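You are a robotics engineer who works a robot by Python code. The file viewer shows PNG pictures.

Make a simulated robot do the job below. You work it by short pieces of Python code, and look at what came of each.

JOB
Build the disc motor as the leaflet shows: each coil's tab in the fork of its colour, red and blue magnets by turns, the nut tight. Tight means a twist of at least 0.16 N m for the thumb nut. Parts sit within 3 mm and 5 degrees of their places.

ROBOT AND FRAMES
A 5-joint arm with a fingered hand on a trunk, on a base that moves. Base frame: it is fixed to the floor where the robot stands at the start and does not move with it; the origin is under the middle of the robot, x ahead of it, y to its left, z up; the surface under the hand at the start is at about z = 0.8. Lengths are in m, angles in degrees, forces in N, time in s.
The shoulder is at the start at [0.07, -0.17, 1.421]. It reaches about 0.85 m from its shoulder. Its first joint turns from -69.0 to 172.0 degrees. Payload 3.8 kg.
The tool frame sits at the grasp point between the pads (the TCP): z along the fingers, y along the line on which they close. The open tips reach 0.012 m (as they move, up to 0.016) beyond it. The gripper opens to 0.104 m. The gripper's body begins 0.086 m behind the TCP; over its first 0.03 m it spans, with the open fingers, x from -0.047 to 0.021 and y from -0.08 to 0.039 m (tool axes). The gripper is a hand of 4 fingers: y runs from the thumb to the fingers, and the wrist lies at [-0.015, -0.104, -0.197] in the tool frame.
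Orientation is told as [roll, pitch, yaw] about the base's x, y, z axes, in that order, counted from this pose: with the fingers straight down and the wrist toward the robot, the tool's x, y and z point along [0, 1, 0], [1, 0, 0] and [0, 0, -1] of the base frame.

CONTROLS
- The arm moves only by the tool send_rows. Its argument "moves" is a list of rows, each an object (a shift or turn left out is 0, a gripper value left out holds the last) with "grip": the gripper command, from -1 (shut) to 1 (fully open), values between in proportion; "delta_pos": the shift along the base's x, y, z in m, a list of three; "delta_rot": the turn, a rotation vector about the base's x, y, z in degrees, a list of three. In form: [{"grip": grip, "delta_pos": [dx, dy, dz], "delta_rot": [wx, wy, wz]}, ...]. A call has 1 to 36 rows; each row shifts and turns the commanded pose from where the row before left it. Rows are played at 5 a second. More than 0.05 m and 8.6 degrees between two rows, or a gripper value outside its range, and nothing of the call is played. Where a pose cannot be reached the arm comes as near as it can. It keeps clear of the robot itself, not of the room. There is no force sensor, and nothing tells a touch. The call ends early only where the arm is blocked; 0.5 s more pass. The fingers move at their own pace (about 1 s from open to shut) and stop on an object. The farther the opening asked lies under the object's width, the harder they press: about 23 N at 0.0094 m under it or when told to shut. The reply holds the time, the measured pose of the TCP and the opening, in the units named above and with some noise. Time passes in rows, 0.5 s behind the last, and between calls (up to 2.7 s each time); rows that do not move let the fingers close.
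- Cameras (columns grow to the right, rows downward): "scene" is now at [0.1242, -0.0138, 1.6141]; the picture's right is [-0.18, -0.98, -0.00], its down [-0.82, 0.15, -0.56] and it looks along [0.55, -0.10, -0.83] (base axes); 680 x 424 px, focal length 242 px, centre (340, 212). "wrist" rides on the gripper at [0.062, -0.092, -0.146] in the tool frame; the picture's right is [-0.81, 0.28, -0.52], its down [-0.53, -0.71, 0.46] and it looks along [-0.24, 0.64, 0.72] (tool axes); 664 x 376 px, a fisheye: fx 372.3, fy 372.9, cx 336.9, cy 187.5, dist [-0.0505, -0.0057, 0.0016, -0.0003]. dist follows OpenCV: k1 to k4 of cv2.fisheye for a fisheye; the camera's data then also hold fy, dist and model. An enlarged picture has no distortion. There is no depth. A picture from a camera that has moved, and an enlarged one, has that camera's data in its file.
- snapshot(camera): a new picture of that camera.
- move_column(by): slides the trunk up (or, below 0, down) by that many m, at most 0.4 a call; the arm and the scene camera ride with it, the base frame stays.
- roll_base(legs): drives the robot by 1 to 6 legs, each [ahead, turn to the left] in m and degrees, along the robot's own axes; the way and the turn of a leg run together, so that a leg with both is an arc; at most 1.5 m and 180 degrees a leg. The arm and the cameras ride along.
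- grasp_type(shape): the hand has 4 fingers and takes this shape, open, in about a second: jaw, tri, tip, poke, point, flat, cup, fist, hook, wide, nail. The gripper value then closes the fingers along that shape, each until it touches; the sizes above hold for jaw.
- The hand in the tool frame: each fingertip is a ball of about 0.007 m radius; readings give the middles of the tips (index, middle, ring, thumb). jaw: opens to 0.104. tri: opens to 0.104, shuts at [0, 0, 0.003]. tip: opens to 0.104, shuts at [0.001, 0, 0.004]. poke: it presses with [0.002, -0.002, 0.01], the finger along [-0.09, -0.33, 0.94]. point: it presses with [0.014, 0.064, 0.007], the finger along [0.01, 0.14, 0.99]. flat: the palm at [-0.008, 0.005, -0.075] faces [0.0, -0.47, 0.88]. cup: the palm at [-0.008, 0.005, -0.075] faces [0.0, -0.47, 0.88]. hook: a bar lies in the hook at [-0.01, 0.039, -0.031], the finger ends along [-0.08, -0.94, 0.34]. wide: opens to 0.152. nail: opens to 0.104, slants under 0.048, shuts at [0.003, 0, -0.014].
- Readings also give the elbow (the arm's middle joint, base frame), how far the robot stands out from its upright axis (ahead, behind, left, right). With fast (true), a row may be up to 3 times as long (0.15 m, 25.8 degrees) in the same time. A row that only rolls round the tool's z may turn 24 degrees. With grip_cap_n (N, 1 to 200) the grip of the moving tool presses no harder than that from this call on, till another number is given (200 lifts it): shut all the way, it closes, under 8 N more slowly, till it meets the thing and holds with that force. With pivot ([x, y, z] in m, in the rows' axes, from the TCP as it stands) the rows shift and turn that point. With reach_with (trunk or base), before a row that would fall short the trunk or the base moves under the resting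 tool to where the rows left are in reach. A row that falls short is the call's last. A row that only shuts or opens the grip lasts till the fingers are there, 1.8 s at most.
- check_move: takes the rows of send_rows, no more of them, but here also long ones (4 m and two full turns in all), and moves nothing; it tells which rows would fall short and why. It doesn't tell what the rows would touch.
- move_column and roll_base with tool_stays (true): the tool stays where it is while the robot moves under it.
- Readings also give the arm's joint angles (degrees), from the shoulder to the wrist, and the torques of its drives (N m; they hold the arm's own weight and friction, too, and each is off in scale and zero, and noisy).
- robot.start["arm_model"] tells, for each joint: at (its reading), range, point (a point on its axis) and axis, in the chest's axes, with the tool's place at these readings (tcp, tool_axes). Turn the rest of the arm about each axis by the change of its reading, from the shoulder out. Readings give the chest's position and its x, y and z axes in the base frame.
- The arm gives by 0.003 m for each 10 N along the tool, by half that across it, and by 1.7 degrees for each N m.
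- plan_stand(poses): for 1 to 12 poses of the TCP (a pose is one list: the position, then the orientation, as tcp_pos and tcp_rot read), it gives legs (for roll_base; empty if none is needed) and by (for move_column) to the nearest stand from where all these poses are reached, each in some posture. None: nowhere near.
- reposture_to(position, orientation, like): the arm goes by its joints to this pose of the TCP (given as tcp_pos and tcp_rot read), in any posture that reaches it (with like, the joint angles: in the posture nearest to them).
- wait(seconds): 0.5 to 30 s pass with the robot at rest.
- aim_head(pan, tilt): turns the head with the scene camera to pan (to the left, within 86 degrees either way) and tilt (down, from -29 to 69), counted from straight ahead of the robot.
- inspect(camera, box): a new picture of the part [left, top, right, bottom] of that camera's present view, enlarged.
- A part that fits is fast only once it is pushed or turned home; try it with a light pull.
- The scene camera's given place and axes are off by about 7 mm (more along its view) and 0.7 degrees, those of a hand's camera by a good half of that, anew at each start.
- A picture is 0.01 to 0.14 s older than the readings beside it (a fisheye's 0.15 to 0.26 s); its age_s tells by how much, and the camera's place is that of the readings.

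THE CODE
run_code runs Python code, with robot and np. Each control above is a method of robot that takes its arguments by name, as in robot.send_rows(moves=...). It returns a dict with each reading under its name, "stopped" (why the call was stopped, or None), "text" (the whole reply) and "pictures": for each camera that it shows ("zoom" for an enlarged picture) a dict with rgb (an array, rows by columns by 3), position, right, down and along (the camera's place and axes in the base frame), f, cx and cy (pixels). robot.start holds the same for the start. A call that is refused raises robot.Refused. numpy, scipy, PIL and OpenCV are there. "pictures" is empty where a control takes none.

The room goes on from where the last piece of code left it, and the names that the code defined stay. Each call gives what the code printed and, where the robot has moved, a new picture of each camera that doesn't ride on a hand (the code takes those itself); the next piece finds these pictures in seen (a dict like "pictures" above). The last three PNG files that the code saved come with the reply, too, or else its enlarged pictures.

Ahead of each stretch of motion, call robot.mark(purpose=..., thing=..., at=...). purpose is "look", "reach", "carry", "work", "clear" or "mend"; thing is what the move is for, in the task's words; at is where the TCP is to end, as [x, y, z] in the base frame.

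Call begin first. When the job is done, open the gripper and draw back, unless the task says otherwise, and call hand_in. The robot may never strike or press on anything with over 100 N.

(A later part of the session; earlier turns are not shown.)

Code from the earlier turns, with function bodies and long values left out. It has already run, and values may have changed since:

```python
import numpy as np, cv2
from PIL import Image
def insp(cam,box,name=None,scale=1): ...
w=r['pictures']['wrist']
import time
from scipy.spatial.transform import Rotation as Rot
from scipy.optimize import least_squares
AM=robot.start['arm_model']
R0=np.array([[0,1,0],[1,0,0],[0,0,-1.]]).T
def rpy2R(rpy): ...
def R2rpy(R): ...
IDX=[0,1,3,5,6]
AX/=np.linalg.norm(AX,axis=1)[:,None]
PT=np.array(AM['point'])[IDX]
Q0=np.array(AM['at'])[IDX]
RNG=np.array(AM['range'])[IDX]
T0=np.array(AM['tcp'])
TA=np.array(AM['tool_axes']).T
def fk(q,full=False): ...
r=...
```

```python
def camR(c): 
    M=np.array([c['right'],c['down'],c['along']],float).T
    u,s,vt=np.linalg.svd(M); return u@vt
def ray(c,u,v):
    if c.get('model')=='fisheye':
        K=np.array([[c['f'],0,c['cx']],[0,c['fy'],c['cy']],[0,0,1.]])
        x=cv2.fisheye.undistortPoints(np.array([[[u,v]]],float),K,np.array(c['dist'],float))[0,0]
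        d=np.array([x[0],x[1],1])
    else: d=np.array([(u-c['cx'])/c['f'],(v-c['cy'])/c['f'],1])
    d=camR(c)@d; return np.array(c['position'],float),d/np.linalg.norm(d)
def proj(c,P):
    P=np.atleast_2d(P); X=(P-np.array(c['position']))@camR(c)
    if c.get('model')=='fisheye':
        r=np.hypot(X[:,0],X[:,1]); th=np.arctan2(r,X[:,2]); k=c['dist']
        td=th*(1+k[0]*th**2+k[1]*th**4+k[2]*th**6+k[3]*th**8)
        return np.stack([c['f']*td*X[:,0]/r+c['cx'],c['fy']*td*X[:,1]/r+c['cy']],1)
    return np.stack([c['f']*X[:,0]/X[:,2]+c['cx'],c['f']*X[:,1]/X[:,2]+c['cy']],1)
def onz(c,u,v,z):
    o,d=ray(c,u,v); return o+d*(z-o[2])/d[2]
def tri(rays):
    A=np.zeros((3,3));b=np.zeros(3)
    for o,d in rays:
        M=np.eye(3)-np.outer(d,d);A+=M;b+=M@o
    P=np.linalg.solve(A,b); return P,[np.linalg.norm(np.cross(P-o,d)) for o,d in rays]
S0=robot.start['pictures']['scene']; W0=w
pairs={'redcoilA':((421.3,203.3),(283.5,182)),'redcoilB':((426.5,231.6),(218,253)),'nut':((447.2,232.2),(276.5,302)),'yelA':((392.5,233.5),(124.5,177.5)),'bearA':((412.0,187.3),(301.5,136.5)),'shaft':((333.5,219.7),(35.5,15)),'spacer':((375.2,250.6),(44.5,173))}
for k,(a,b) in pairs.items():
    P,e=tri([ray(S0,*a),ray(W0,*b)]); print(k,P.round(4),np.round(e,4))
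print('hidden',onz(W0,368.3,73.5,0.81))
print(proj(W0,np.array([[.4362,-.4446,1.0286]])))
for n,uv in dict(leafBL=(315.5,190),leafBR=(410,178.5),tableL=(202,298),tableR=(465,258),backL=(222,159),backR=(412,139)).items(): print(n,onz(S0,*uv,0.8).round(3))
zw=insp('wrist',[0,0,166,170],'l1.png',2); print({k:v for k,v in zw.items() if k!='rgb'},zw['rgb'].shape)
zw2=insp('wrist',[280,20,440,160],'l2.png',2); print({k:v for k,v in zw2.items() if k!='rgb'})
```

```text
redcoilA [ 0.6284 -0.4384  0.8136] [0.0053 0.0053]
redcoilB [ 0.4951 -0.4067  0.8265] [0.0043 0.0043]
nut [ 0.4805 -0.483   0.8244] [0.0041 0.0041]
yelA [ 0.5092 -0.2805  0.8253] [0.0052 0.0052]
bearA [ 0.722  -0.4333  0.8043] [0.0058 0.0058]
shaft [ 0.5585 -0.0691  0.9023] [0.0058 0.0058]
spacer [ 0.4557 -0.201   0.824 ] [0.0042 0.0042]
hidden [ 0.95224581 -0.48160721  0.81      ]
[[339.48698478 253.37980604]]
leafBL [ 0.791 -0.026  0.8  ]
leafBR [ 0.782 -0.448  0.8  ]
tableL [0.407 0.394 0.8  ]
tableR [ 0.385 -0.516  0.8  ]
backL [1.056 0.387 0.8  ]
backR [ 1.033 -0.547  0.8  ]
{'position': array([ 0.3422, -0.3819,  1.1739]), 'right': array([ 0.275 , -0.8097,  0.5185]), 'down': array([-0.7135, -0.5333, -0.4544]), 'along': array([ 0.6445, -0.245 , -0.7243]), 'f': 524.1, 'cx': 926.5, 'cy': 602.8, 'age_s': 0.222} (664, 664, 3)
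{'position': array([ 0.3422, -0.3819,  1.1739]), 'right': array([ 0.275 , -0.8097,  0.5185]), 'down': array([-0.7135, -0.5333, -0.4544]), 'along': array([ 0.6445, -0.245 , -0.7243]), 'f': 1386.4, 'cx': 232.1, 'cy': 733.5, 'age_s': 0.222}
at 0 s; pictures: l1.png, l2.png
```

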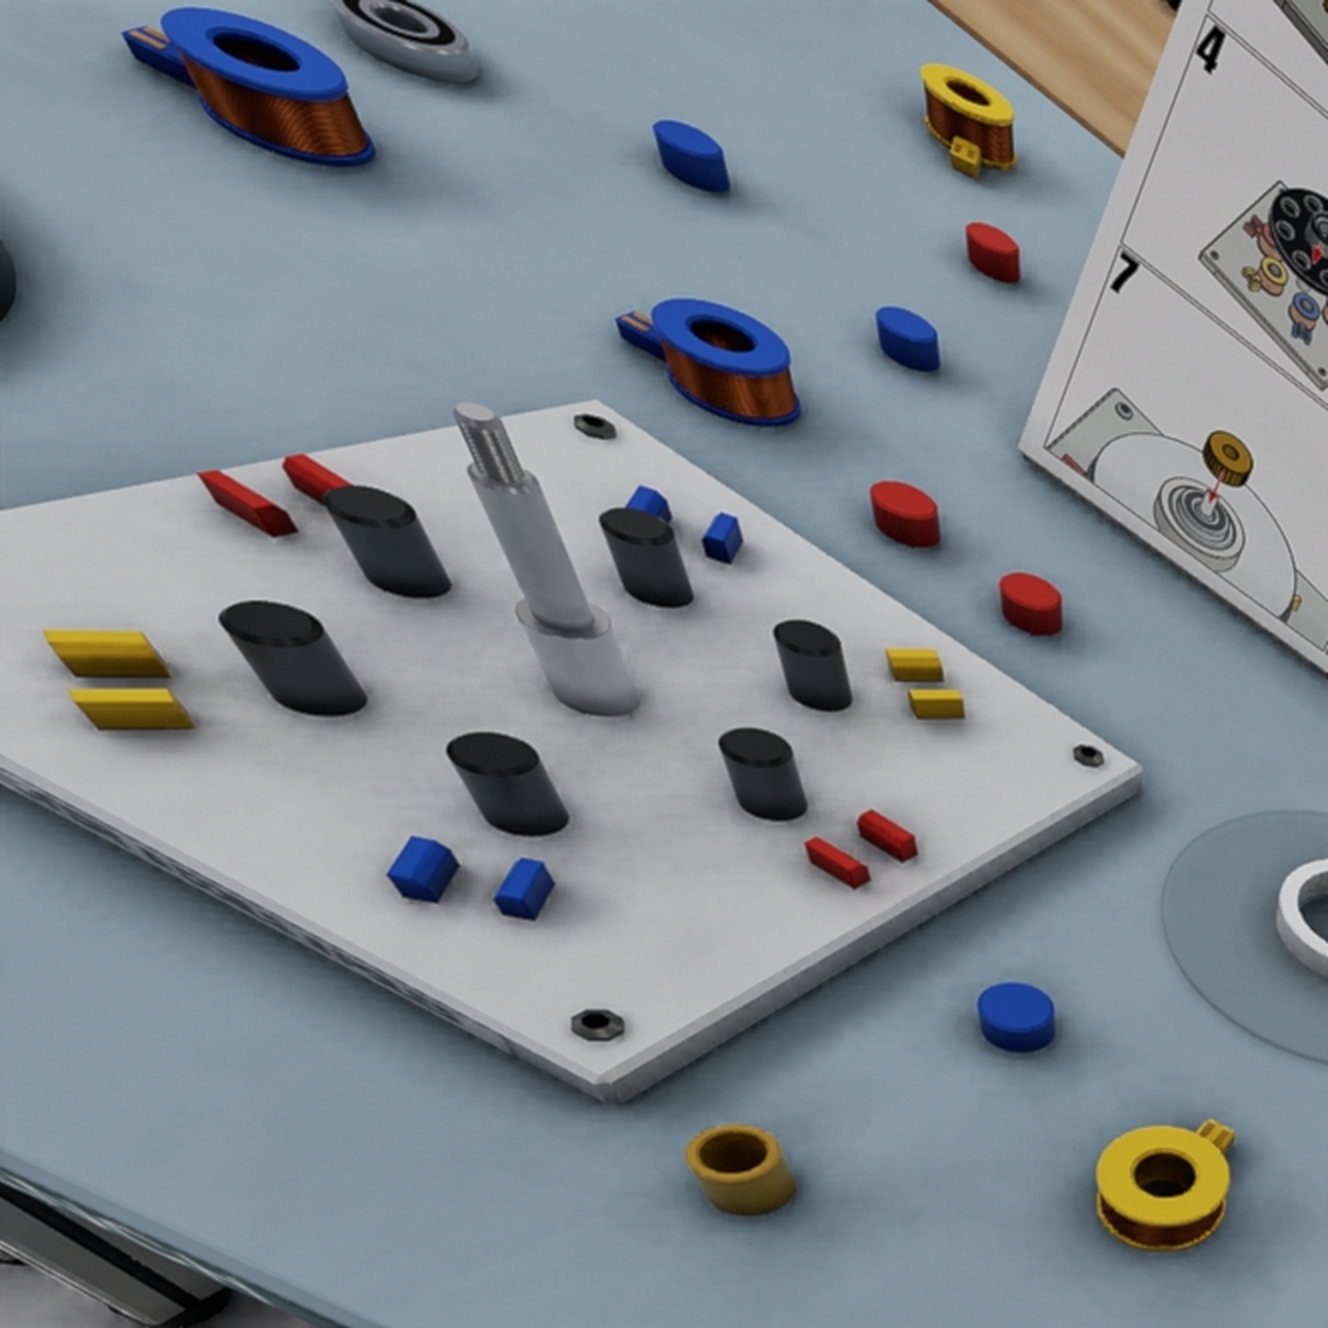

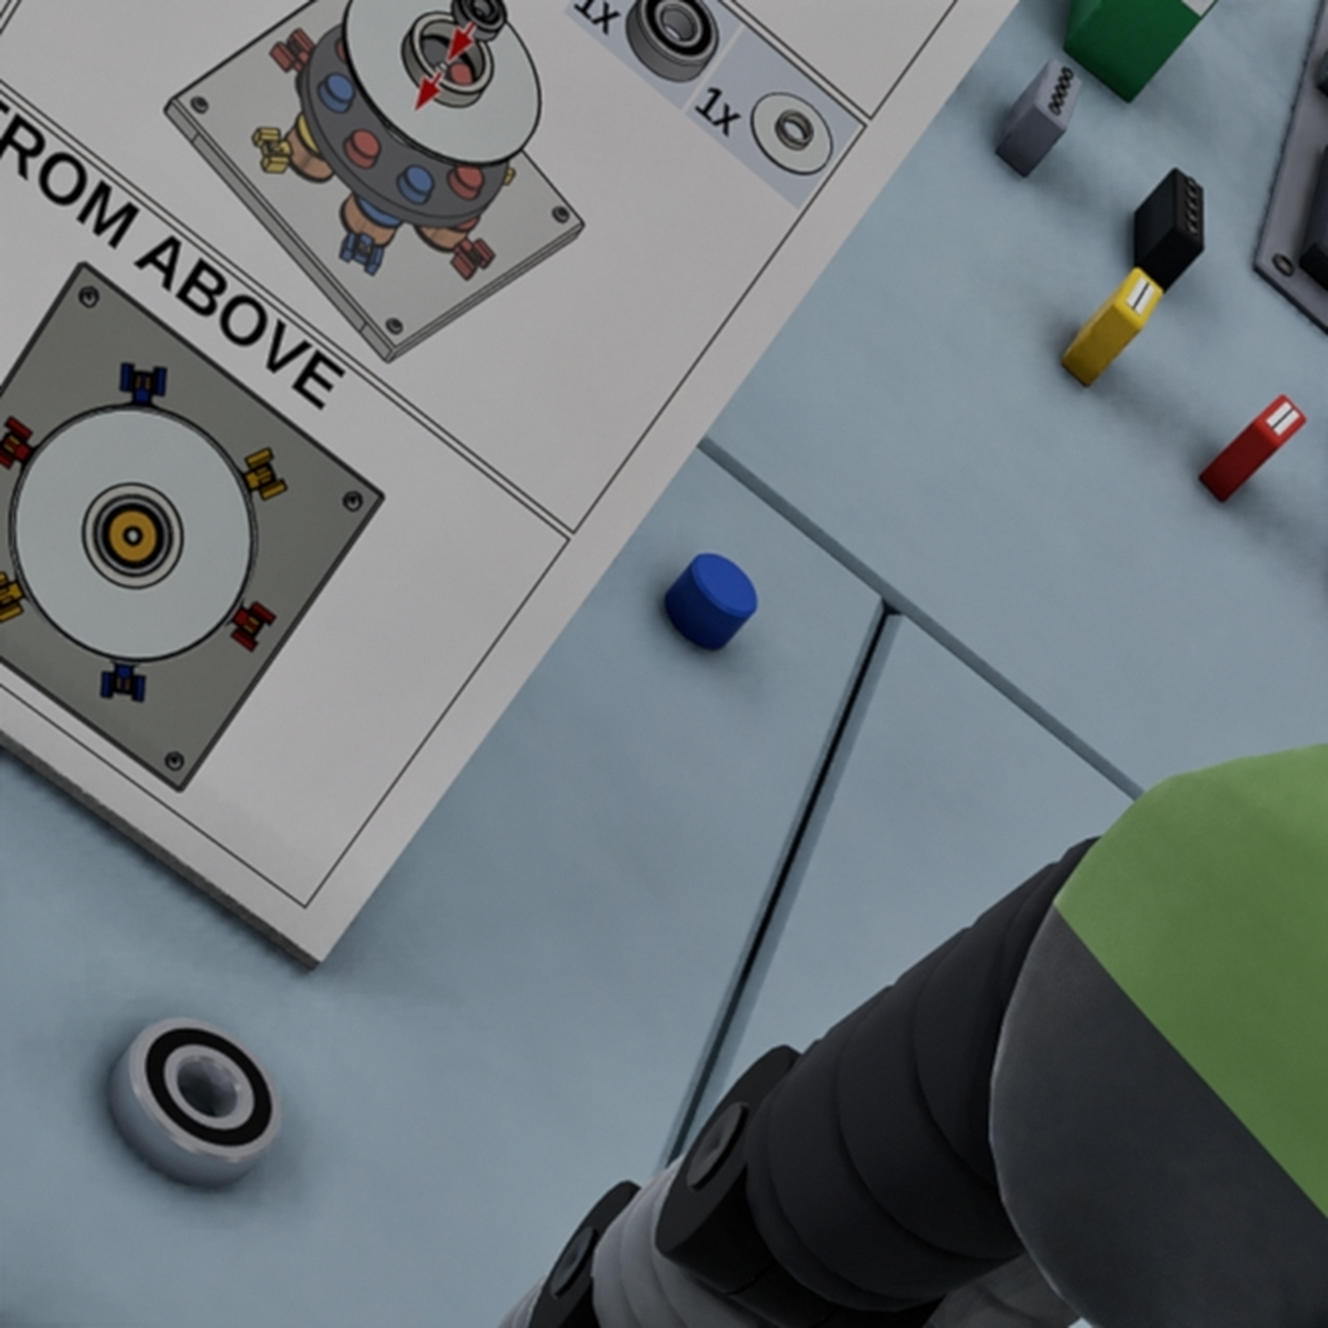

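```python
def rotm(a,th):
    K=np.array([[0,-a[2],a[1]],[a[2],0,-a[0]],[-a[1],a[0],0]]); return np.eye(3)+np.sin(th)*K+(1-np.cos(th))*K@K
def fk(q,full=False):
    R=np.eye(3); t=np.zeros(3); pts=[]
    for i in range(5):
        pts.append(R@PT[i]+t)
        Ri=rotm(AX[i],np.radians(q[i]-Q0[i]))
        t=R@(PT[i]-Ri@PT[i])+t; R=R@Ri
    if full: return R@T0+t,R@TA,pts
    return R@T0+t,R@TA
def Rz(a): return rotm(np.array([0,0,1.]),np.radians(a))
# enumerate: tool vertical, given position rel. chest -> yaw solutions
def solve_yaw(p,seeds=30,rng=np.random.default_rng(0)):
    out=[]
    for s in range(seeds):
        q0=RNG[:,0]+rng.random(5)*(RNG[:,1]-RNG[:,0])
        def f(q):
            t,R=fk(q); return np.r_[(t-p)*10,R[:,2]-[0,0,-1]]
        r=least_squares(f,q0,bounds=(RNG[:,0],RNG[:,1]),x_scale=50,max_nfev=60)
        if r.cost<1e-8 and not any(np.abs(r.x-o[1]).max()<1 for o in out):
            out.append((R2rpy(fk(r.x)[1])[2],r.x))
    return out
t=time.time()
for y in [-0.45,-0.3,-0.17,-0.06,0.1]:
  for cz in [1.48,1.35,1.2,1.05,0.9]:
    print(y,cz,[(round(a),q.round().astype(int).tolist()) for a,q in solve_yaw(np.array([0.56,y,0.83-cz]),12)])
print(time.time()-t)
```

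```text
-0.45 1.48 []
-0.45 1.35 [(-46, [20, 26, 63, -57, 43])]
-0.45 1.2 [(-58, [25, 31, 86, -89, 51])]
-0.45 1.05 [(22, [-44, 128, 78, 29, 111]), (-62, [40, 34, 94, -111, 45])]
-0.45 0.9 [(40, [-36, 134, 61, 61, 106])]
-0.3 1.48 [(-18, [22, 11, 40, -27, 18])]
-0.3 1.35 [(-23, [13, 14, 80, -59, 24])]
-0.3 1.2 [(-29, [19, 18, 103, -89, 28])]
-0.3 1.05 [(-33, [36, 19, 111, -115, 26]), (15, [-41, 144, 105, 1, 133])]
-0.3 0.9 [(34, [-26, 146, 92, 35, 123])]
-0.17 1.48 [(-2, [19, 1, 47, -29, 2])]
-0.17 1.35 [(-2, [12, 2, 84, -60, 3])]
-0.17 1.2 [(-3, [19, 2, 107, -88, 3])]
-0.17 1.05 [(-4, [36, 2, 115, -114, 3])]
-0.17 0.9 []
-0.06 1.48 [(12, [21, -7, 42, -27, -11])]
-0.06 1.35 [(15, [14, -10, 81, -59, -15])]
-0.06 1.2 [(19, [20, -12, 103, -88, -18])]
-0.06 1.05 [(21, [37, -13, 111, -113, -17])]
-0.06 0.9 []
0.1 1.48 []
0.1 1.35 [(40, [22, -23, 63, -55, -37])]
0.1 1.2 []
0.1 1.05 []
0.1 0.9 []
18.246633529663086
at 0 s; pictures: none, as the robot has not moved
```

```python
def cm(moves):
    r=robot.check_move(moves=moves); return r['text'].split('\nfingertips')[0]
for a in [-60,-40,-30,-20,-10,10,20,30,40,60]:
    n=int(abs(a)/5); print(a,cm([{'delta_rot':[0,0,np.sign(a)*5]}]*n))
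for d in ([0,0,-0.02],[0,0,0.02],[0,0.02,0],[0.02,0,0],[0,-0.02,0],[-0.02,0,0]):
    print(d,cm([{'delta_pos':d}]*12))
```

```text
-60 would fall short: row 4, 6, 12 (row 4: the arm can't take that pose from this posture; short by 0.002 m and 5.0 degrees; no clear posture reaches the last pose from here; it does with the base -0.1 m ahead and 0.0 to the left; it does with the tool turned by [-4.0, -14.0, 0.0] degrees about the base axes; with reach_with the robot looks for a place from which the rows are in reach)
-40 would fall short: row 4, 6 (row 4: the arm can't take that pose from this posture; short by 0.002 m and 5.0 degrees; no clear posture reaches the last pose from here; it does with the tool turned by [-10.0, -11.0, 0.0] degrees about the base axes; with reach_with the robot looks for a place from which the rows are in reach)
-30 would fall short: row 4, 6 (row 4: the arm can't take that pose from this posture; short by 0.002 m and 5.0 degrees; no clear posture reaches the last pose from here; it does with the tool turned by [13.0, -7.0, 0.0] degrees about the base axes; with reach_with the robot looks for a place from which the rows are in reach)
-20 would fall short: row 4 (row 4: the arm can't take that pose from this posture; short by 0.002 m and 5.0 degrees; no clear posture reaches the last pose from here; it does with the tool turned by [14.0, -5.0, 0.0] degrees about the base axes; with reach_with the robot looks for a place from which the rows are in reach)
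-10 every row is in reach
10 every row is in reach
20 would fall short: row 4 (row 4: the arm can't take that pose from this posture; short by 0.002 m and 5.0 degrees; no clear posture reaches the last pose from here; with reach_with the robot looks for a place from which the rows are in reach)
30 would fall short: row 4, 6 (row 4: the arm can't take that pose from this posture; short by 0.002 m and 5.0 degrees; no clear posture reaches the last pose from here; it does with the base -0.1 m ahead and 0.0 to the left and the trunk moved by -0.15; with reach_with the robot looks for a place from which the rows are in reach)
40 would fall short: row 4, 6 (row 4: the arm can't take that pose from this posture; short by 0.002 m and 5.0 degrees; no clear posture reaches the last pose from here; it does with the tool turned by [-3.0, -30.0, 0.0] degrees about the base axes; with reach_with the robot looks for a place from which the rows are in reach)
60 would fall short: row 4, 6, 9 (row 4: the arm can't take that pose from this posture; short by 0.002 m and 5.0 degrees; the last pose is in reach with the trunk moved by -0.55 m; with reach_with the robot looks for a place from which the rows are in reach)
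[0, 0, -0.02] would fall short: row 1, 2, 3, 4, 5, 6, 7, 8, 9, 10, 11, 12 (row 1: the arm can't take that pose from this posture; short by 0.019 m and 0.0 degrees; no clear posture reaches the last pose from here; with reach_with the robot looks for a place from which the rows are in reach)
[0, 0, 0.02] would fall short: row 1, 2, 3, 4, 5, 6, 7, 8, 9, 10, 11, 12 (row 1: the arm can't take that pose from this posture; short by 0.02 m and 0.0 degrees; no clear posture reaches the last pose from here; with reach_with the robot looks for a place from which the rows are in reach)
[0, 0.02, 0] would fall short: row 2, 3, 4, 5, 6, 7, 8, 9, 10, 11, 12 (row 2: the arm can't take that pose from this posture; short by 0.02 m and 0.0 degrees; no clear posture reaches the last pose from here; it does with the tool turned by [0.0, -30.0, 0.0] degrees about the base axes; with reach_with the robot looks for a place from which the rows are in reach)
[0.02, 0, 0] would fall short: row 1, 2, 3, 4, 5, 6, 7, 8, 9, 10, 11, 12 (row 1: the arm can't take that pose from this posture; short by 0.018 m and 0.0 degrees; no clear posture reaches the last pose from here; with reach_with the robot looks for a place from which the rows are in reach)
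[0, -0.02, 0] would fall short: row 2, 5, 7, 8, 9, 10, 11, 12 (row 2: the arm can't take that pose from this posture; short by 0.02 m and 0.0 degrees; no clear posture reaches the last pose from here; with reach_with the robot looks for a place from which the rows are in reach)
[-0.02, 0, 0] would fall short: row 1, 2, 3, 4, 5, 6, 7, 8, 9, 10, 11, 12 (row 1: the arm can't take that pose from this posture; short by 0.018 m and 0.0 degrees; no clear posture reaches the last pose from here; with reach_with the robot looks for a place from which the rows are in reach)
at 0 s; pictures: scene
```

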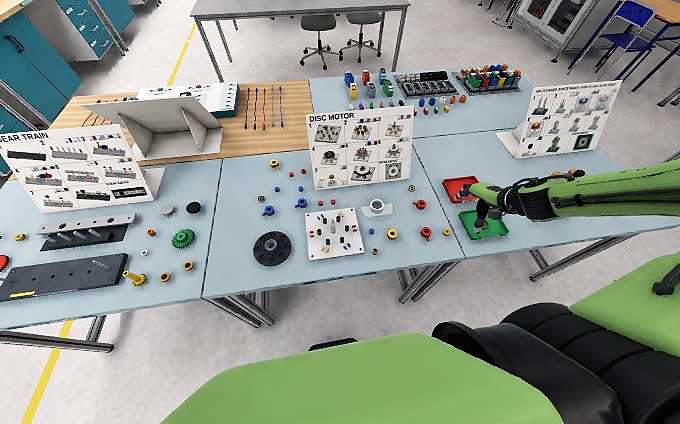

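```python
for i in range(5):
    r=robot.snapshot(camera='wrist'); c=r['pictures']['wrist']
    print({k:v for k,v in r.items() if k in('clock','tcp_pos','tcp_rot','joint angles','chest position','robot x, y, heading','joint torques')},c['position'],c['along'])
print(r['text']); print(r.keys())
r=robot.inspect(camera='scene',box=[300,200,380,260]); print(r['text'])
```

```text
{} [ 0.3422 -0.3819  1.1739] [ 0.6445 -0.245  -0.7243]
{} [ 0.3422 -0.3819  1.1739] [ 0.6445 -0.245  -0.7243]
{} [ 0.3422 -0.3819  1.1739] [ 0.6445 -0.245  -0.7243]
{} [ 0.3422 -0.3819  1.1739] [ 0.6445 -0.245  -0.7243]
{} [ 0.3422 -0.3819  1.1739] [ 0.6445 -0.245  -0.7243]
taken
dict_keys(['stopped', 'text', 'taken', 'pictures'])
7.07 times; it has an f, cx and cy of its own
at 0 s; pictures: 048_zoom.png
```

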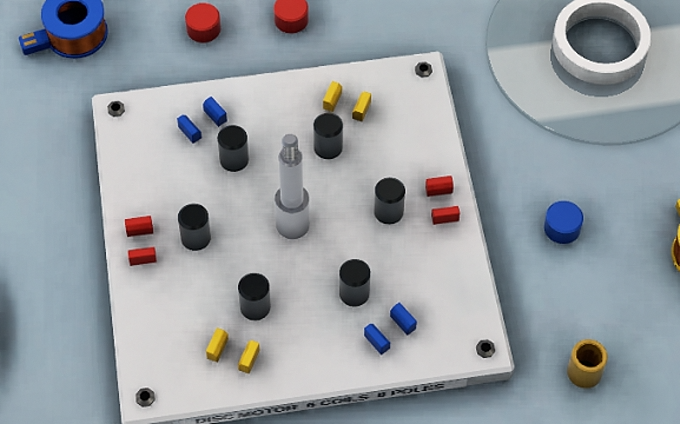

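```python
def zoom(cam,box):
    return robot.inspect(camera=cam,box=[int(round(b)) for b in box])['pictures']['zoom']
tiles0=[]
for top in (145,205):
    for left in (235,300,360):
        tiles0.append(zoom('scene',[left,top,left+110,top+68]))
def ortho(cams,x0,x1,y0,y1,z,res):
    xs=np.arange(x1,x0,-res); ys=np.arange(y1,y0,-res)
    X,Y=np.meshgrid(xs,ys,indexing='ij'); P=np.stack([X.ravel(),Y.ravel(),np.full(X.size,z)],1)
    out=np.zeros(X.shape+(3,),np.uint8); best=np.zeros(X.shape)
    for c in cams:
        uv=proj(c,P).astype(np.float32); h,w_=c['rgb'].shape[:2]
        m=np.minimum(np.minimum(uv[:,0],w_-uv[:,0]),np.minimum(uv[:,1],h-uv[:,1])).reshape(X.shape)
        im=cv2.remap(c['rgb'],(uv[:,0]-PO).reshape(X.shape),(uv[:,1]-PO).reshape(X.shape),cv2.INTER_CUBIC)
        k=m>best; out[k]=im[k]; best[k]=m[k]
    return out
PO=np.float32(0.5)
def grid(im,x1,y1,res,step):
    im=im.copy(); h,w_=im.shape[:2]
    for x in np.arange(np.floor(x1/step)*step,x1-h*res,-step):
        v=int(round((x1-x)/res)); cv2.line(im,(0,v),(12,v),(0,0,0),1); cv2.putText(im,'%.3f'%x,(14,v+4),0,0.4,(0,0,0),1)
    for y in np.arange(np.floor(y1/step)*step,y1-w_*res,-step):
        u=int(round((y1-y)/res)); cv2.line(im,(u,0),(u,12),(0,0,0),1); cv2.putText(im,'%.3f'%y,(u-18,24),0,0.4,(0,0,0),1)
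    return im
im=ortho(tiles0,0.38,1.05,-0.55,0.35,0.81,0.0006)
Image.fromarray(grid(im,1.05,0.35,0.0006,0.05)).save('l1.png'); print(im.shape)
```

```text
(1117, 1501, 3)
at 0 s; pictures: l1.png
```

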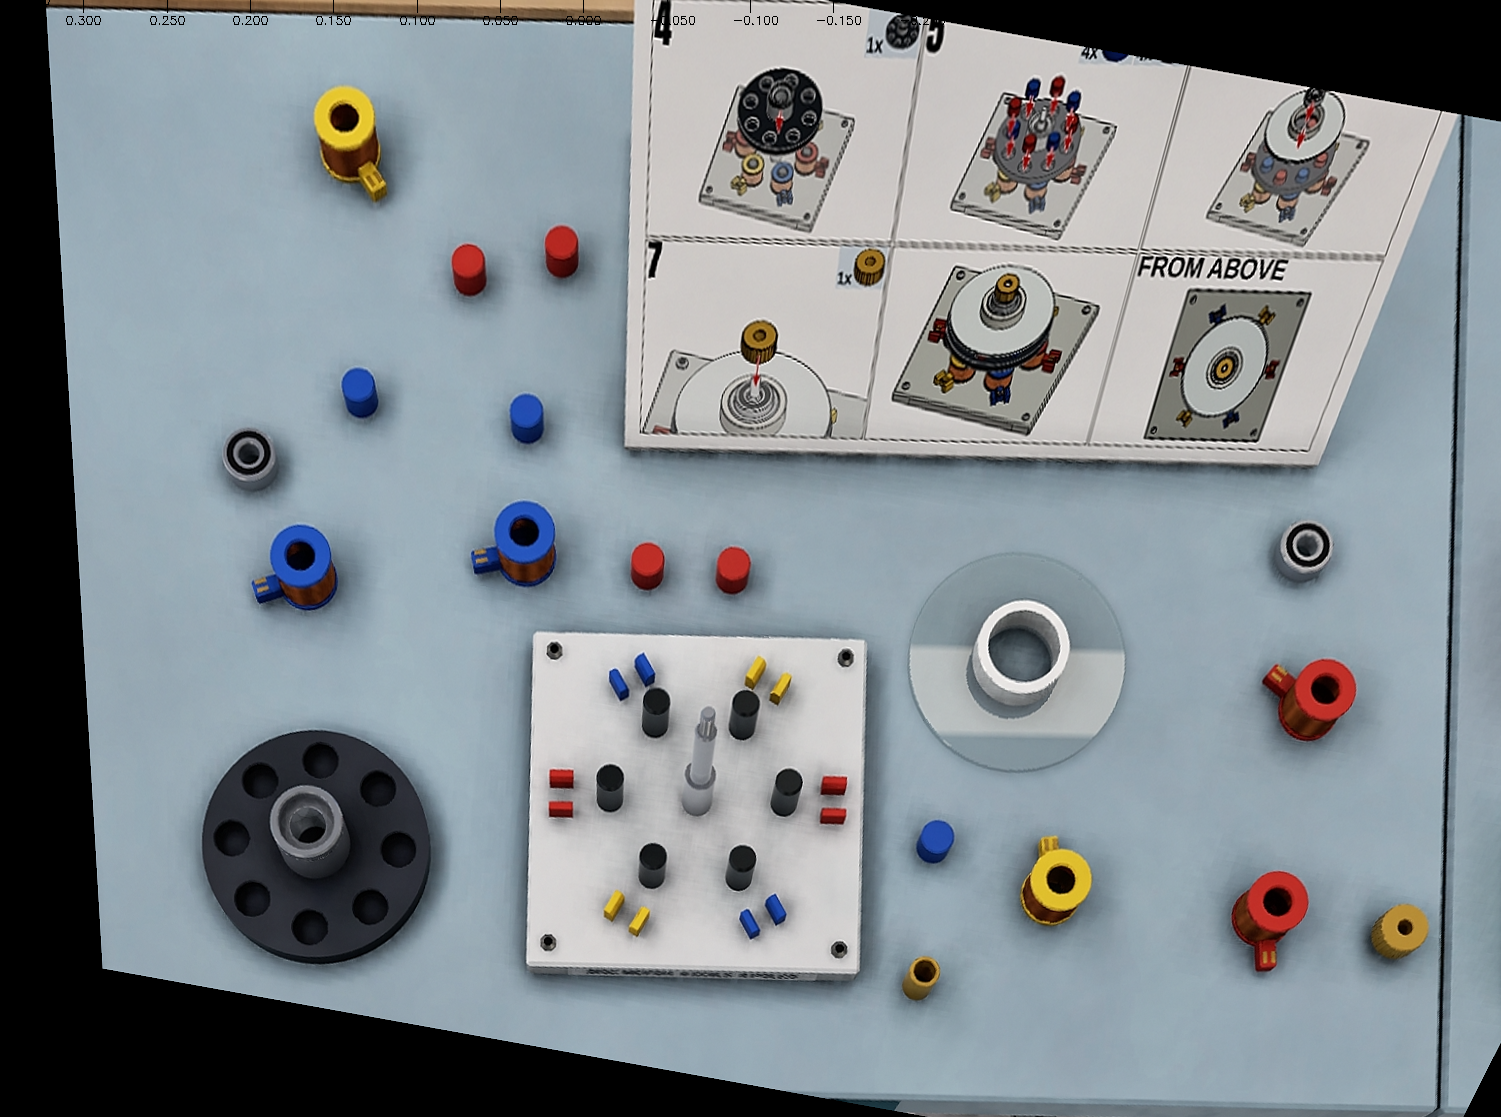

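```python
SH=PT[1].copy(); WR0=PT[3].copy()
Wt=TA.T@(WR0-T0); rt=TA.T@AX[4]
print(Wt,rt)
def ang_about(k,u,v):
    u=u-k*(k@u); v=v-k*(k@v); return np.arctan2(k@np.cross(u,v),u@v)
_e=PT[2]; _u=SH-_e; _v=WR0-_e; _k=AX[2]
_up=_u-_k*(_k@_u); _vp=_v-_k*(_k@_v); _th0=ang_about(_k,_v,_u); _a=np.linalg.norm(_up); _b=np.linalg.norm(_vp)
def ik(p,R,br):
    """tool pose in chest frame -> q(5), residual (deg, roll axis out of the arm's plane)"""
    w_=p+R@Wt-SH; d2=w_@w_
    c=(_a*_a+_b*_b-d2)/(2*_a*_b)
    if abs(c)>1: return None,None
    ths=[_th0+s*np.arccos(c) for s in (1,-1)]
    qs=[(Q0[2]+np.degrees(t)+180)%360-180 for t in ths]
    q4=max(qs); R4=rotm(_k,np.radians(q4-Q0[2])); w0=R4@_v+_e-SH
    k1,k2=AX[0],AX[1]; kk=k1@k2
    al=(kk*(k2@w0)-k1@w_)/(kk*kk-1); be=(kk*(k1@w_)-k2@w0)/(kk*kk-1); cr=np.cross(k1,k2)
    g2=(w0@w0-al*al-be*be-2*al*be*kk)/(cr@cr)
    if g2<0: return None,None
    sols=[]
    for s in (1,-1):
        z=al*k1+be*k2+s*np.sqrt(g2)*cr
        sols.append(((Q0[1]+np.degrees(ang_about(k2,w0,z))+120)%360-120,(Q0[0]+np.degrees(ang_about(k1,z,w_))+150)%360-150))
    sols.sort(); q2,q1=sols[br]
    Ra=rotm(k1,np.radians(q1-Q0[0]))@rotm(k2,np.radians(q2-Q0[1]))@R4
    rr=Ra.T@(R@rt); res=np.degrees(np.arcsin(np.clip(rr@AX[3],-1,1)))
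    t6=ang_about(AX[3],AX[4],rr); Rb=Ra@rotm(AX[3],t6)
    t7=ang_about(AX[4],TA[:,0],Rb.T@R[:,0])
    return np.array([q1,q2,q4,(Q0[3]+np.degrees(t6)+180)%360-180,(Q0[4]+np.degrees(t7)+180)%360-180]),res
print(ik(T0,TA,1))
def inlim(q,m=3): return q is not None and np.all(q>RNG[:,0]+m) and np.all(q<RNG[:,1]-m)
from scipy.optimize import brentq
def yaws(p,br,Rt=np.eye(3),m=3,step=6):
    A=np.arange(-180,181,step); out=[]
    f=lambda a: ik(p,Rz(a)@Rt@R0,br)[1]
    v=[f(a) for a in A]
    for i in range(len(A)-1):
        if v[i] is not None and v[i+1] is not None and v[i]*v[i+1]<0:
            try: a=brentq(f,A[i],A[i+1],xtol=1e-3)
            except Exception: continue
            q,_=ik(p,Rz(a)@Rt@R0,br)
            if inlim(q,m): out.append((a,q))
    return out
t=time.time()
for x in (0.25,0.35,0.45,0.56,0.66):
  for y in (0.1,-0.06,-0.2,-0.3,-0.4,-0.5,-0.6):
    s=''
    for br in (0,1):
        L=[]
        for cz in np.arange(1.48,0.75,-0.08):
            for a,q in yaws(np.array([x,y,0.83-cz]),br): L.append('%d@%.2f'%(round(a),cz))
        s+=' | '+' '.join(L)
    print(x,y,s)
print(time.time()-t)
```

```text
[-0.01506844 -0.10438178 -0.19720444] [5.92486488e-05 6.01806396e-01 7.98642057e-01]
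(array([-52.99999443, 107.36999935, 103.13000098, -13.12999965,
       107.35999935]), np.float64(-0.00043322897689292627))
0.25 0.1  |  | 
0.25 -0.06  | 8@1.48 164@1.48 7@1.40 | 
0.25 -0.2  | -4@1.48 -4@1.40 -4@1.32 | 89@0.76
0.25 -0.3  | -164@1.48 -12@1.48 -11@1.40 -6@1.32 | 
0.25 -0.4  | -149@1.48 -22@1.48 -137@1.40 -17@1.40 | 
0.25 -0.5  | -131@1.48 -39@1.48 -80@1.40 -33@1.40 -54@1.32 | 
0.25 -0.6  | 6@1.32 | 
0.35 0.1  |  | 
0.35 -0.06  | 11@1.48 170@1.48 13@1.40 16@1.32 | 
0.35 -0.2  | -5@1.48 -6@1.40 -8@1.32 -10@1.24 | 101@1.08 86@0.84
0.35 -0.3  | -171@1.48 -17@1.48 -20@1.40 -26@1.32 -36@1.24 | 
0.35 -0.4  | -166@1.48 -31@1.48 -37@1.40 -54@1.32 -83@1.24 | 76@1.24
0.35 -0.5  | -49@1.48 -140@1.40 -69@1.40 | 52@1.24
0.35 -0.6  | -72@1.48 -126@1.40 | 53@1.16
0.45 0.1  |  | 
0.45 -0.06  | 12@1.48 14@1.40 177@1.40 17@1.32 21@1.24 25@1.16 | 
0.45 -0.2  | -6@1.48 -7@1.40 -8@1.32 -10@1.24 -12@1.16 | 
0.45 -0.3  | -19@1.48 -176@1.40 -22@1.40 -27@1.32 -33@1.24 -39@1.16 | 6@1.16 77@1.08 105@1.00 103@0.92 85@0.84 67@0.76
0.45 -0.4  | -33@1.48 -39@1.40 -49@1.32 -61@1.24 | 52@1.16 86@0.76
0.45 -0.5  | -48@1.48 -59@1.40 -75@1.32 -93@1.24 | 39@1.16 72@1.08 66@0.76
0.45 -0.6  | -75@1.40 -94@1.32 -110@1.24 -118@1.16 | 8@1.16 33@1.08 45@1.00 47@0.92
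0.56 0.1  |  | 
0.56 -0.06  | 12@1.48 14@1.40 16@1.32 18@1.24 20@1.16 21@1.08 | 
0.56 -0.2  | -6@1.48 -7@1.40 -8@1.32 -9@1.24 -10@1.16 -10@1.08 | 
0.56 -0.3  | -18@1.48 -21@1.40 -24@1.32 -28@1.24 -31@1.16 -33@1.08 | 25@1.00
0.56 -0.4  | -35@1.40 -41@1.32 -47@1.24 -51@1.16 -53@1.08 | -8@1.16 16@1.08 35@1.00 42@0.92 41@0.84
0.56 -0.5  | -48@1.40 -56@1.32 -63@1.24 -68@1.16 -70@1.08 -67@1.00 | -14@1.16 9@1.08 26@1.00 32@0.92 31@0.84 23@0.76
0.56 -0.6  | -62@1.32 -71@1.24 -76@1.16 -77@1.08 -73@1.00 -64@0.92 -51@0.84 | -10@1.08 3@1.00 8@0.92
0.66 0.1  | 32@1.32 | 
0.66 -0.06  | 12@1.40 13@1.32 14@1.24 15@1.16 16@1.08 16@1.00 14@0.92 | 
0.66 -0.2  | -6@1.40 -6@1.32 -7@1.24 -8@1.16 -8@1.08 -8@1.00 | 
0.66 -0.3  | -18@1.40 -20@1.32 -22@1.24 -24@1.16 -25@1.08 -24@1.00 -22@0.92 | 
0.66 -0.4  | -33@1.32 -36@1.24 -39@1.16 -39@1.08 -38@1.00 -34@0.92 -28@0.84 -20@0.76 | 
0.66 -0.5  | -46@1.24 -49@1.16 -49@1.08 -47@1.00 -41@0.92 -32@0.84 | -7@1.00 -2@0.92
0.66 -0.6  |  | 
18.667141675949097
at 0 s; pictures: none, as the robot has not moved
```

```python
from scipy.ndimage import map_coordinates, gaussian_filter
def patch(c,P,half,res):
    g=np.arange(-half,half+res/2,res); X,Y=np.meshgrid(P[0]-g,P[1]-g,indexing='ij')
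    uv=proj(c,np.stack([X.ravel(),Y.ravel(),np.full(X.size,P[2])],1)).astype(np.float32)
    return cv2.remap(c['rgb'],(uv[:,0]-PO).reshape(X.shape),(uv[:,1]-PO).reshape(X.shape),cv2.INTER_CUBIC)
def inview(c,P,rad,m=2):
    a=np.linspace(0,2*np.pi,12); Q=np.array(P)+rad*np.stack([np.cos(a),np.sin(a),0*a],1)
    if ((Q-c['position'])@np.array(c['along'])).min()<0.02: return False
    uv=proj(c,Q); h,w_=c['rgb'].shape[:2]
    return uv.min()>m and uv[:,0].max()<w_-m and uv[:,1].max()<h-m
def pxsize(c,P):
    u=proj(c,np.array([P,P+np.array([.001,0,0]),P+np.array([0,.001,0])])); return 0.001/np.sqrt(abs(np.cross(u[1]-u[0],u[2]-u[0])))
def circ(c,P,rad,search=0.006,arc=None,fixr=False,band=0.0010,pol=0):
    """fit a level circle near P; returns centre, radius, inlier share, rms, picture"""
    P=np.array(P,float); res=0.0001*max(1,round(rad/0.025)); half=rad+search+0.004; n=int(round(half/res)); half=n*res
    im=patch(c,P,half,res); px=pxsize(c,P)
    F=cv2.GaussianBlur(np.sqrt(im.astype(np.float32)+8)*16,(0,0),max(0.7*px/res,1.5))
    gu=cv2.Sobel(F,cv2.CV_32F,1,0,ksize=3); gv=cv2.Sobel(F,cv2.CV_32F,0,1,ksize=3)
    A=np.radians(np.arange(0,360,4.)) if arc is None else np.radians(np.arange(arc[0],arc[1],3.))
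    du,dv=-np.sin(A),-np.cos(A); r=rad/res
    def g(u,v):
        a=cv2.remap(gu,u.astype(np.float32),v.astype(np.float32),cv2.INTER_LINEAR); b=cv2.remap(gv,u.astype(np.float32),v.astype(np.float32),cv2.INTER_LINEAR)
        d=a*du[None,:,None]+b*dv[None,:,None]
        return np.linalg.norm(d,axis=2) if pol==0 else np.maximum(pol*d.sum(2),0)
    cu=cv_=float(n)
    if search>0:
        s=np.arange(-search/res,search/res+1,2.); U,V=np.meshgrid(s,s); U=U.ravel();V=V.ravel(); best=-1
        for rr in ([r] if fixr else [r*0.97,r,r*1.03]):
            sc=np.sqrt(g(n+U[:,None]+rr*du,n+V[:,None]+rr*dv)).mean(1); i=sc.argmax()
            if sc[i]>best: best=sc[i]; cu,cv_,r0=n+U[i],n+V[i],rr
        r=r0
    for bd in (band,band*0.7):
        t=np.arange(-bd/res,bd/res+0.1,0.5); G=g(cu+(r+t)[:,None]*du,cv_+(r+t)[:,None]*dv); k=G.argmax(0); ok=(k>0)&(k<len(t)-1)
        eu=cu+(r+t[k])*du; ev=cv_+(r+t[k])*dv
        if ok.sum()<6: return P,rad,0,1,im
        f=lambda x:(np.hypot(eu[ok]-x[0],ev[ok]-x[1])-(r if fixr else x[2]))
        s_=least_squares(f,[cu,cv_,r],loss='cauchy',f_scale=max(0.3*px,0.0001)/res); cu,cv_=s_.x[:2]; r=r if fixr else s_.x[2]
    e=np.abs(np.hypot(eu-cu,ev-cv_)-r)*res; inl=ok&(e<max(0.8*px,0.0003))
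    vis=im.copy()
    for u,v,i in zip(eu,ev,inl): cv2.circle(vis,(int(round(u)),int(round(v))),1,(0,255,0) if i else (255,0,255),-1)
    cv2.drawMarker(vis,(int(round(cu)),int(round(cv_))),(255,255,255),0,9)
    return np.array([P[0]-(cv_-n)*res,P[1]-(cu-n)*res,P[2]]),r*res,inl.mean(),(np.sqrt(np.mean(e[inl]**2)) if inl.any() else 1),vis
def montage(ims,name,cols=7,sz=200,labels=None):
    rows=(len(ims)+cols-1)//cols; M=np.zeros((rows*sz,cols*sz,3),np.uint8)
    for i,im in enumerate(ims):
        t=cv2.resize(im,(sz,sz),interpolation=cv2.INTER_AREA)
        if labels: cv2.putText(t,labels[i],(2,12),0,0.42,(0,0,0),3); cv2.putText(t,labels[i],(2,12),0,0.42,(255,255,255),1)
        M[i//cols*sz:(i//cols+1)*sz,i%cols*sz:(i%cols+1)*sz]=t
    Image.fromarray(M).save(name)
def o2w(u,v,z):
    P=np.array([1.05-v*0.0006,0.35-u*0.0006,0.81]); o=S0['position']; return o+(P-o)*(z-o[2])/(P[2]-o[2])
FE={ # name: (u,v in mosaic, z, radius, group)
'cYf':(344,116,.824,.018,'coil'),'cB1':(300,555,.824,.018,'coil'),'cB2':(524,531,.824,.018,'coil'),'cRA':(1325,689,.824,.018,'coil'),'cRB':(1277,901,.824,.018,'coil'),'cYn':(1061,879,.824,.018,'coil'),
'mR1':(468,260,.814,.0095,'mag'),'mR2':(561,242,.814,.0095,'mag'),'mR3':(647,559,.814,.0095,'mag'),'mR4':(733,563,.814,.0095,'mag'),'mB1':(358,384,.814,.0095,'mag'),'mB2':(526,410,.814,.0095,'mag'),'mB3':(937,837,.814,.0095,'mag'),
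'bL':(248,453,.81,.0125,'bear'),'bR':(1307,545,.81,.0125,'bear'),'spacer':(925,971,.824,.0065,'spacer'),'nut':(1405,927,.814,.0135,'nut'),'hub':(306,821,.835,.021,'hub'),'ring':(1024,645,.816,.0225,'ring'),
'p30':(656,701,.834,.0078,'post'),'p-30':(746,703,.834,.0078,'post'),'p90':(610,778,.834,.0078,'post'),'p-90':(789,782,.834,.0078,'post'),'p150':(653,857,.834,.0078,'post'),'p-150':(742,859,.834,.0078,'post'),
's1':(554,650,.812,.0025,'screw'),'s2':(846,657,.812,.0025,'screw'),'s3':(548,941,.812,.0025,'screw'),'s4':(840,948,.812,.0025,'screw'),'top':(708,712,.885,.004,'top')}
OBJ={k:dict(P=o2w(*v[:3]),r=v[3],g=v[4]) for k,v in FE.items()}
def besttile(cs,P,rad):
    cs=[c for c in cs if inview(c,P,rad)]
    return min(cs,key=lambda c:pxsize(c,P)) if cs else None
ims=[];lab=[]
for k,o in OBJ.items():
    c=besttile(tiles0,o['P'],o['r']+0.003); P,r_,inl,rms,vis=circ(c,o['P'],o['r'],0.002)
    ims.append(vis); lab.append('%s r%.1f %.2f'%(k,r_*1e3,inl)); o['P']=P; o['r']=r_
montage(ims,'l1.png',labels=lab)
```

```text
Traceback (most recent call last):
  File "code13", line 64, in <module>
    c=besttile(tiles0,o['P'],o['r']+0.003); P,r_,inl,rms,vis=circ(c,o['P'],o['r'],0.002)
                                                             ~~~~^^^^^^^^^^^^^^^^^^^^^^^
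  File "code13", line 16, in circ
    im=patch(c,P,half,res); px=pxsize(c,P)
  File "code13", line 4, in patch
    uv=proj(c,np.stack([X.ravel(),Y.ravel(),np.full(X.size,P[2])],1)).astype(np.float32)
       ~~~~^^^^^^^^^^^^^^^^^^^^^^^^^^^^^^^^^^^^^^^^^^^^^^^^^^^^^^^^^^
  File "code7", line 12, in proj
    P=np.atleast_2d(P); X=(P-np.array(c['position']))@camR(c)
                                      ~^^^^^^^^^^^^
TypeError: 'NoneType' object is not subscriptable
at 0 s; pictures: none, as the robot has not moved
```

```python
class View:
    def __init__(s,cam,base=None,tiles=None):
        s.cam=cam; s.base=base if base is not None else robot.snapshot(camera=cam)['pictures'][cam]; s.tiles=list(tiles or []); s.obs={}
    def get(s,P,rad,new=True):
        P=np.array(P,float)
        if not inview(s.base,P,rad*0.8): return None
        c=besttile(s.tiles,P,rad)
        if c is not None and pxsize(c,P)<pxsize(s.base,P)/3.2: return c
        if not new: return c
        a=np.linspace(0,2*np.pi,16); uv=proj(s.base,P+rad*np.stack([np.cos(a),np.sin(a),0*a],1)); m=(uv.min(0)+uv.max(0))/2; e=(uv.max(0)-uv.min(0))*1.1
        h,w_=s.base['rgb'].shape[:2]
        bw,bh=(max(110,e[0],e[1]*1.6),max(68,e[1],e[0]/1.6)) if s.cam=='scene' else (max(100,*e),)*2
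        if s.cam=='wrist' and abs(m[0]-337)>170: bw=bh=max(70,*e)
        l=np.clip(m[0]-bw/2,0,w_-bw); t=np.clip(m[1]-bh/2,0,max(h-bh,0))
        z=zoom(s.cam,[l,t,l+bw,min(t+bh,h)]); s.tiles.append(z); return z
VS0=View('scene',S0,tiles0); VW0=View('wrist',W0)
t=time.time(); ims=[];lab=[]
for k,o in OBJ.items():
    c=VS0.get(o['P'],o['r']+0.004); P,r_,inl,rms,vis=circ(c,o['P'],o['r'],0.002)
    ims.append(vis); lab.append('%s r%.1f %.2f'%(k,r_*1e3,inl)); o['P']=P; o['r']=r_; VS0.obs[k]=(P,r_,inl,pxsize(c,P))
montage(ims,'l1.png',labels=lab); print(time.time()-t)
```

```text
3.6275787353515625
at 0 s; pictures: l1.png
```

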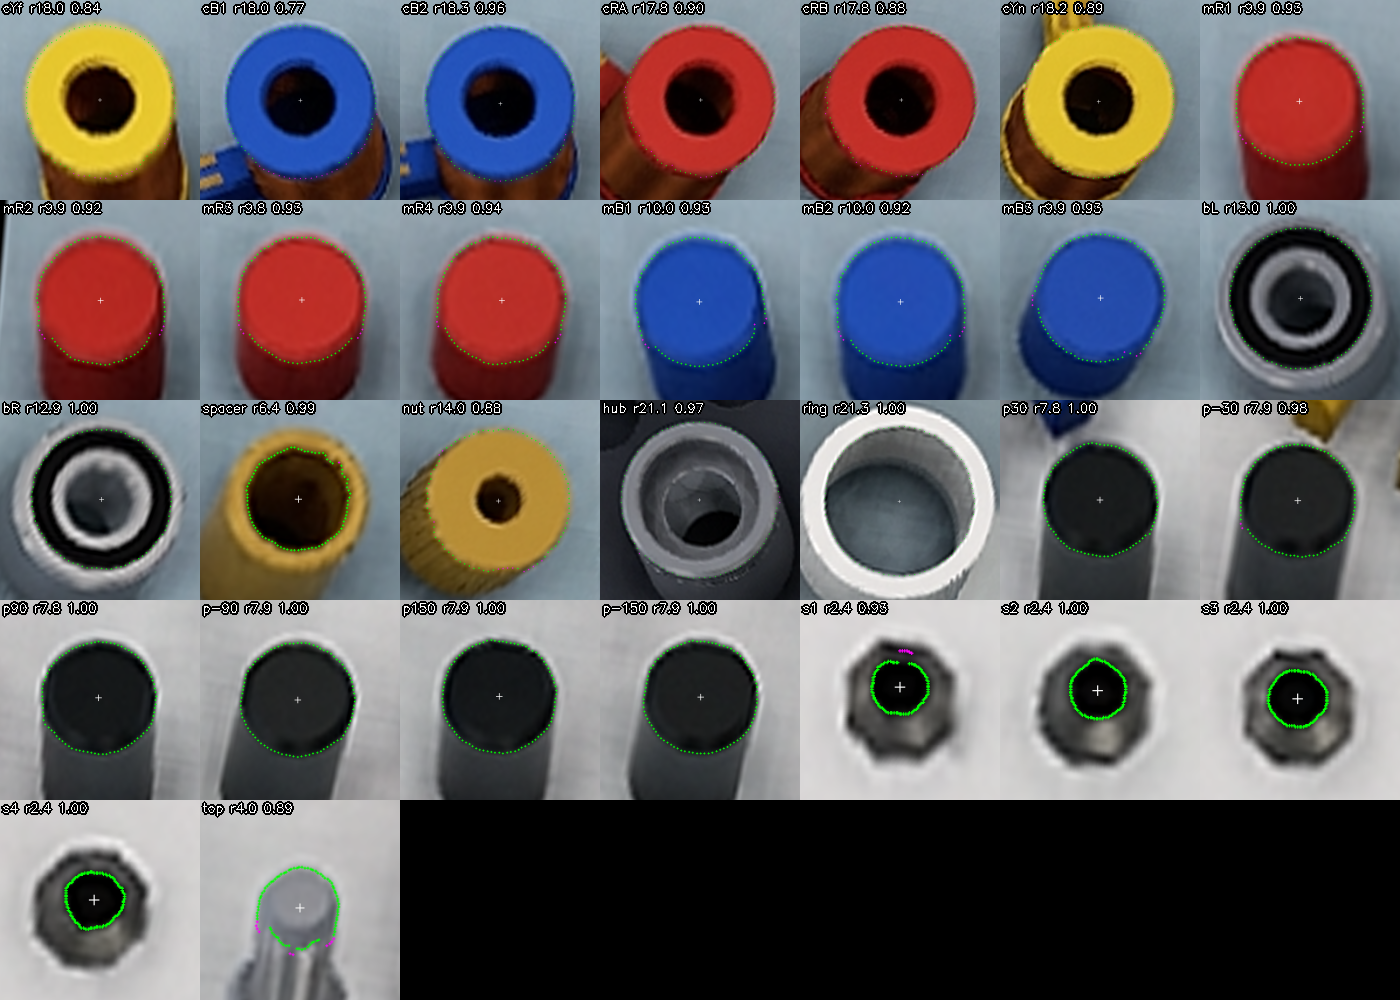

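```python
def measure(V,names,search=0.003,name='l1.png',corr=None,sz=160,cols=9):
    ims=[];lab=[]
    for k in names:
        o=OBJ[k]; P=o['P'].copy()
        if corr is not None: # where the true point shows for the camera as given
            uv=proj(corr(V),P)[0]; P=onz(V.base,uv[0],uv[1],P[2])
        c=V.get(P,o['r']+search+0.002)
        if c is None: continue
        P2,r_,inl,rms,vis=circ(c,P,o['r'],search,band=max(0.001,1.5*pxsize(c,P)))
        ims.append(vis); lab.append('%s r%.1f %.2f'%(k,r_*1e3,inl))
        if inl>0.6: V.obs[k]=(P2,r_,inl,pxsize(c,P2))
    if name and ims: montage(ims,name,cols=cols,sz=sz,labels=lab)
for k in ['cRA','cRB','nut','cYn','spacer','bR','mB3']:
    o=OBJ[k]; print(k,o['P'].round(4))
for k,(a,b) in pairs.items(): print(k,(onz(W0,*b,0.82)-onz(S0,*a,0.82)).round(4))
measure(VW0,list(OBJ),0.016)
```

```text
cRA [ 0.6276 -0.4377  0.824 ]
cRB [ 0.5027 -0.4095  0.824 ]
nut [ 0.4918 -0.4903  0.814 ]
cYn [ 0.5153 -0.2816  0.824 ]
spacer [ 0.4615 -0.2014  0.824 ]
bR [ 0.7231 -0.4345  0.81  ]
mB3 [ 0.546  -0.2113  0.814 ]
redcoilA [-0.0135  0.0027  0.    ]
redcoilB [-0.0096  0.0028  0.    ]
nut [-0.0089  0.0006  0.    ]
yelA [-0.0117  0.0029  0.    ]
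bearA [-0.018   0.0011  0.    ]
shaft [-0.0016  0.0983  0.    ]
spacer [-0.0092  0.0014  0.    ]
at 0 s; pictures: l1.png
```

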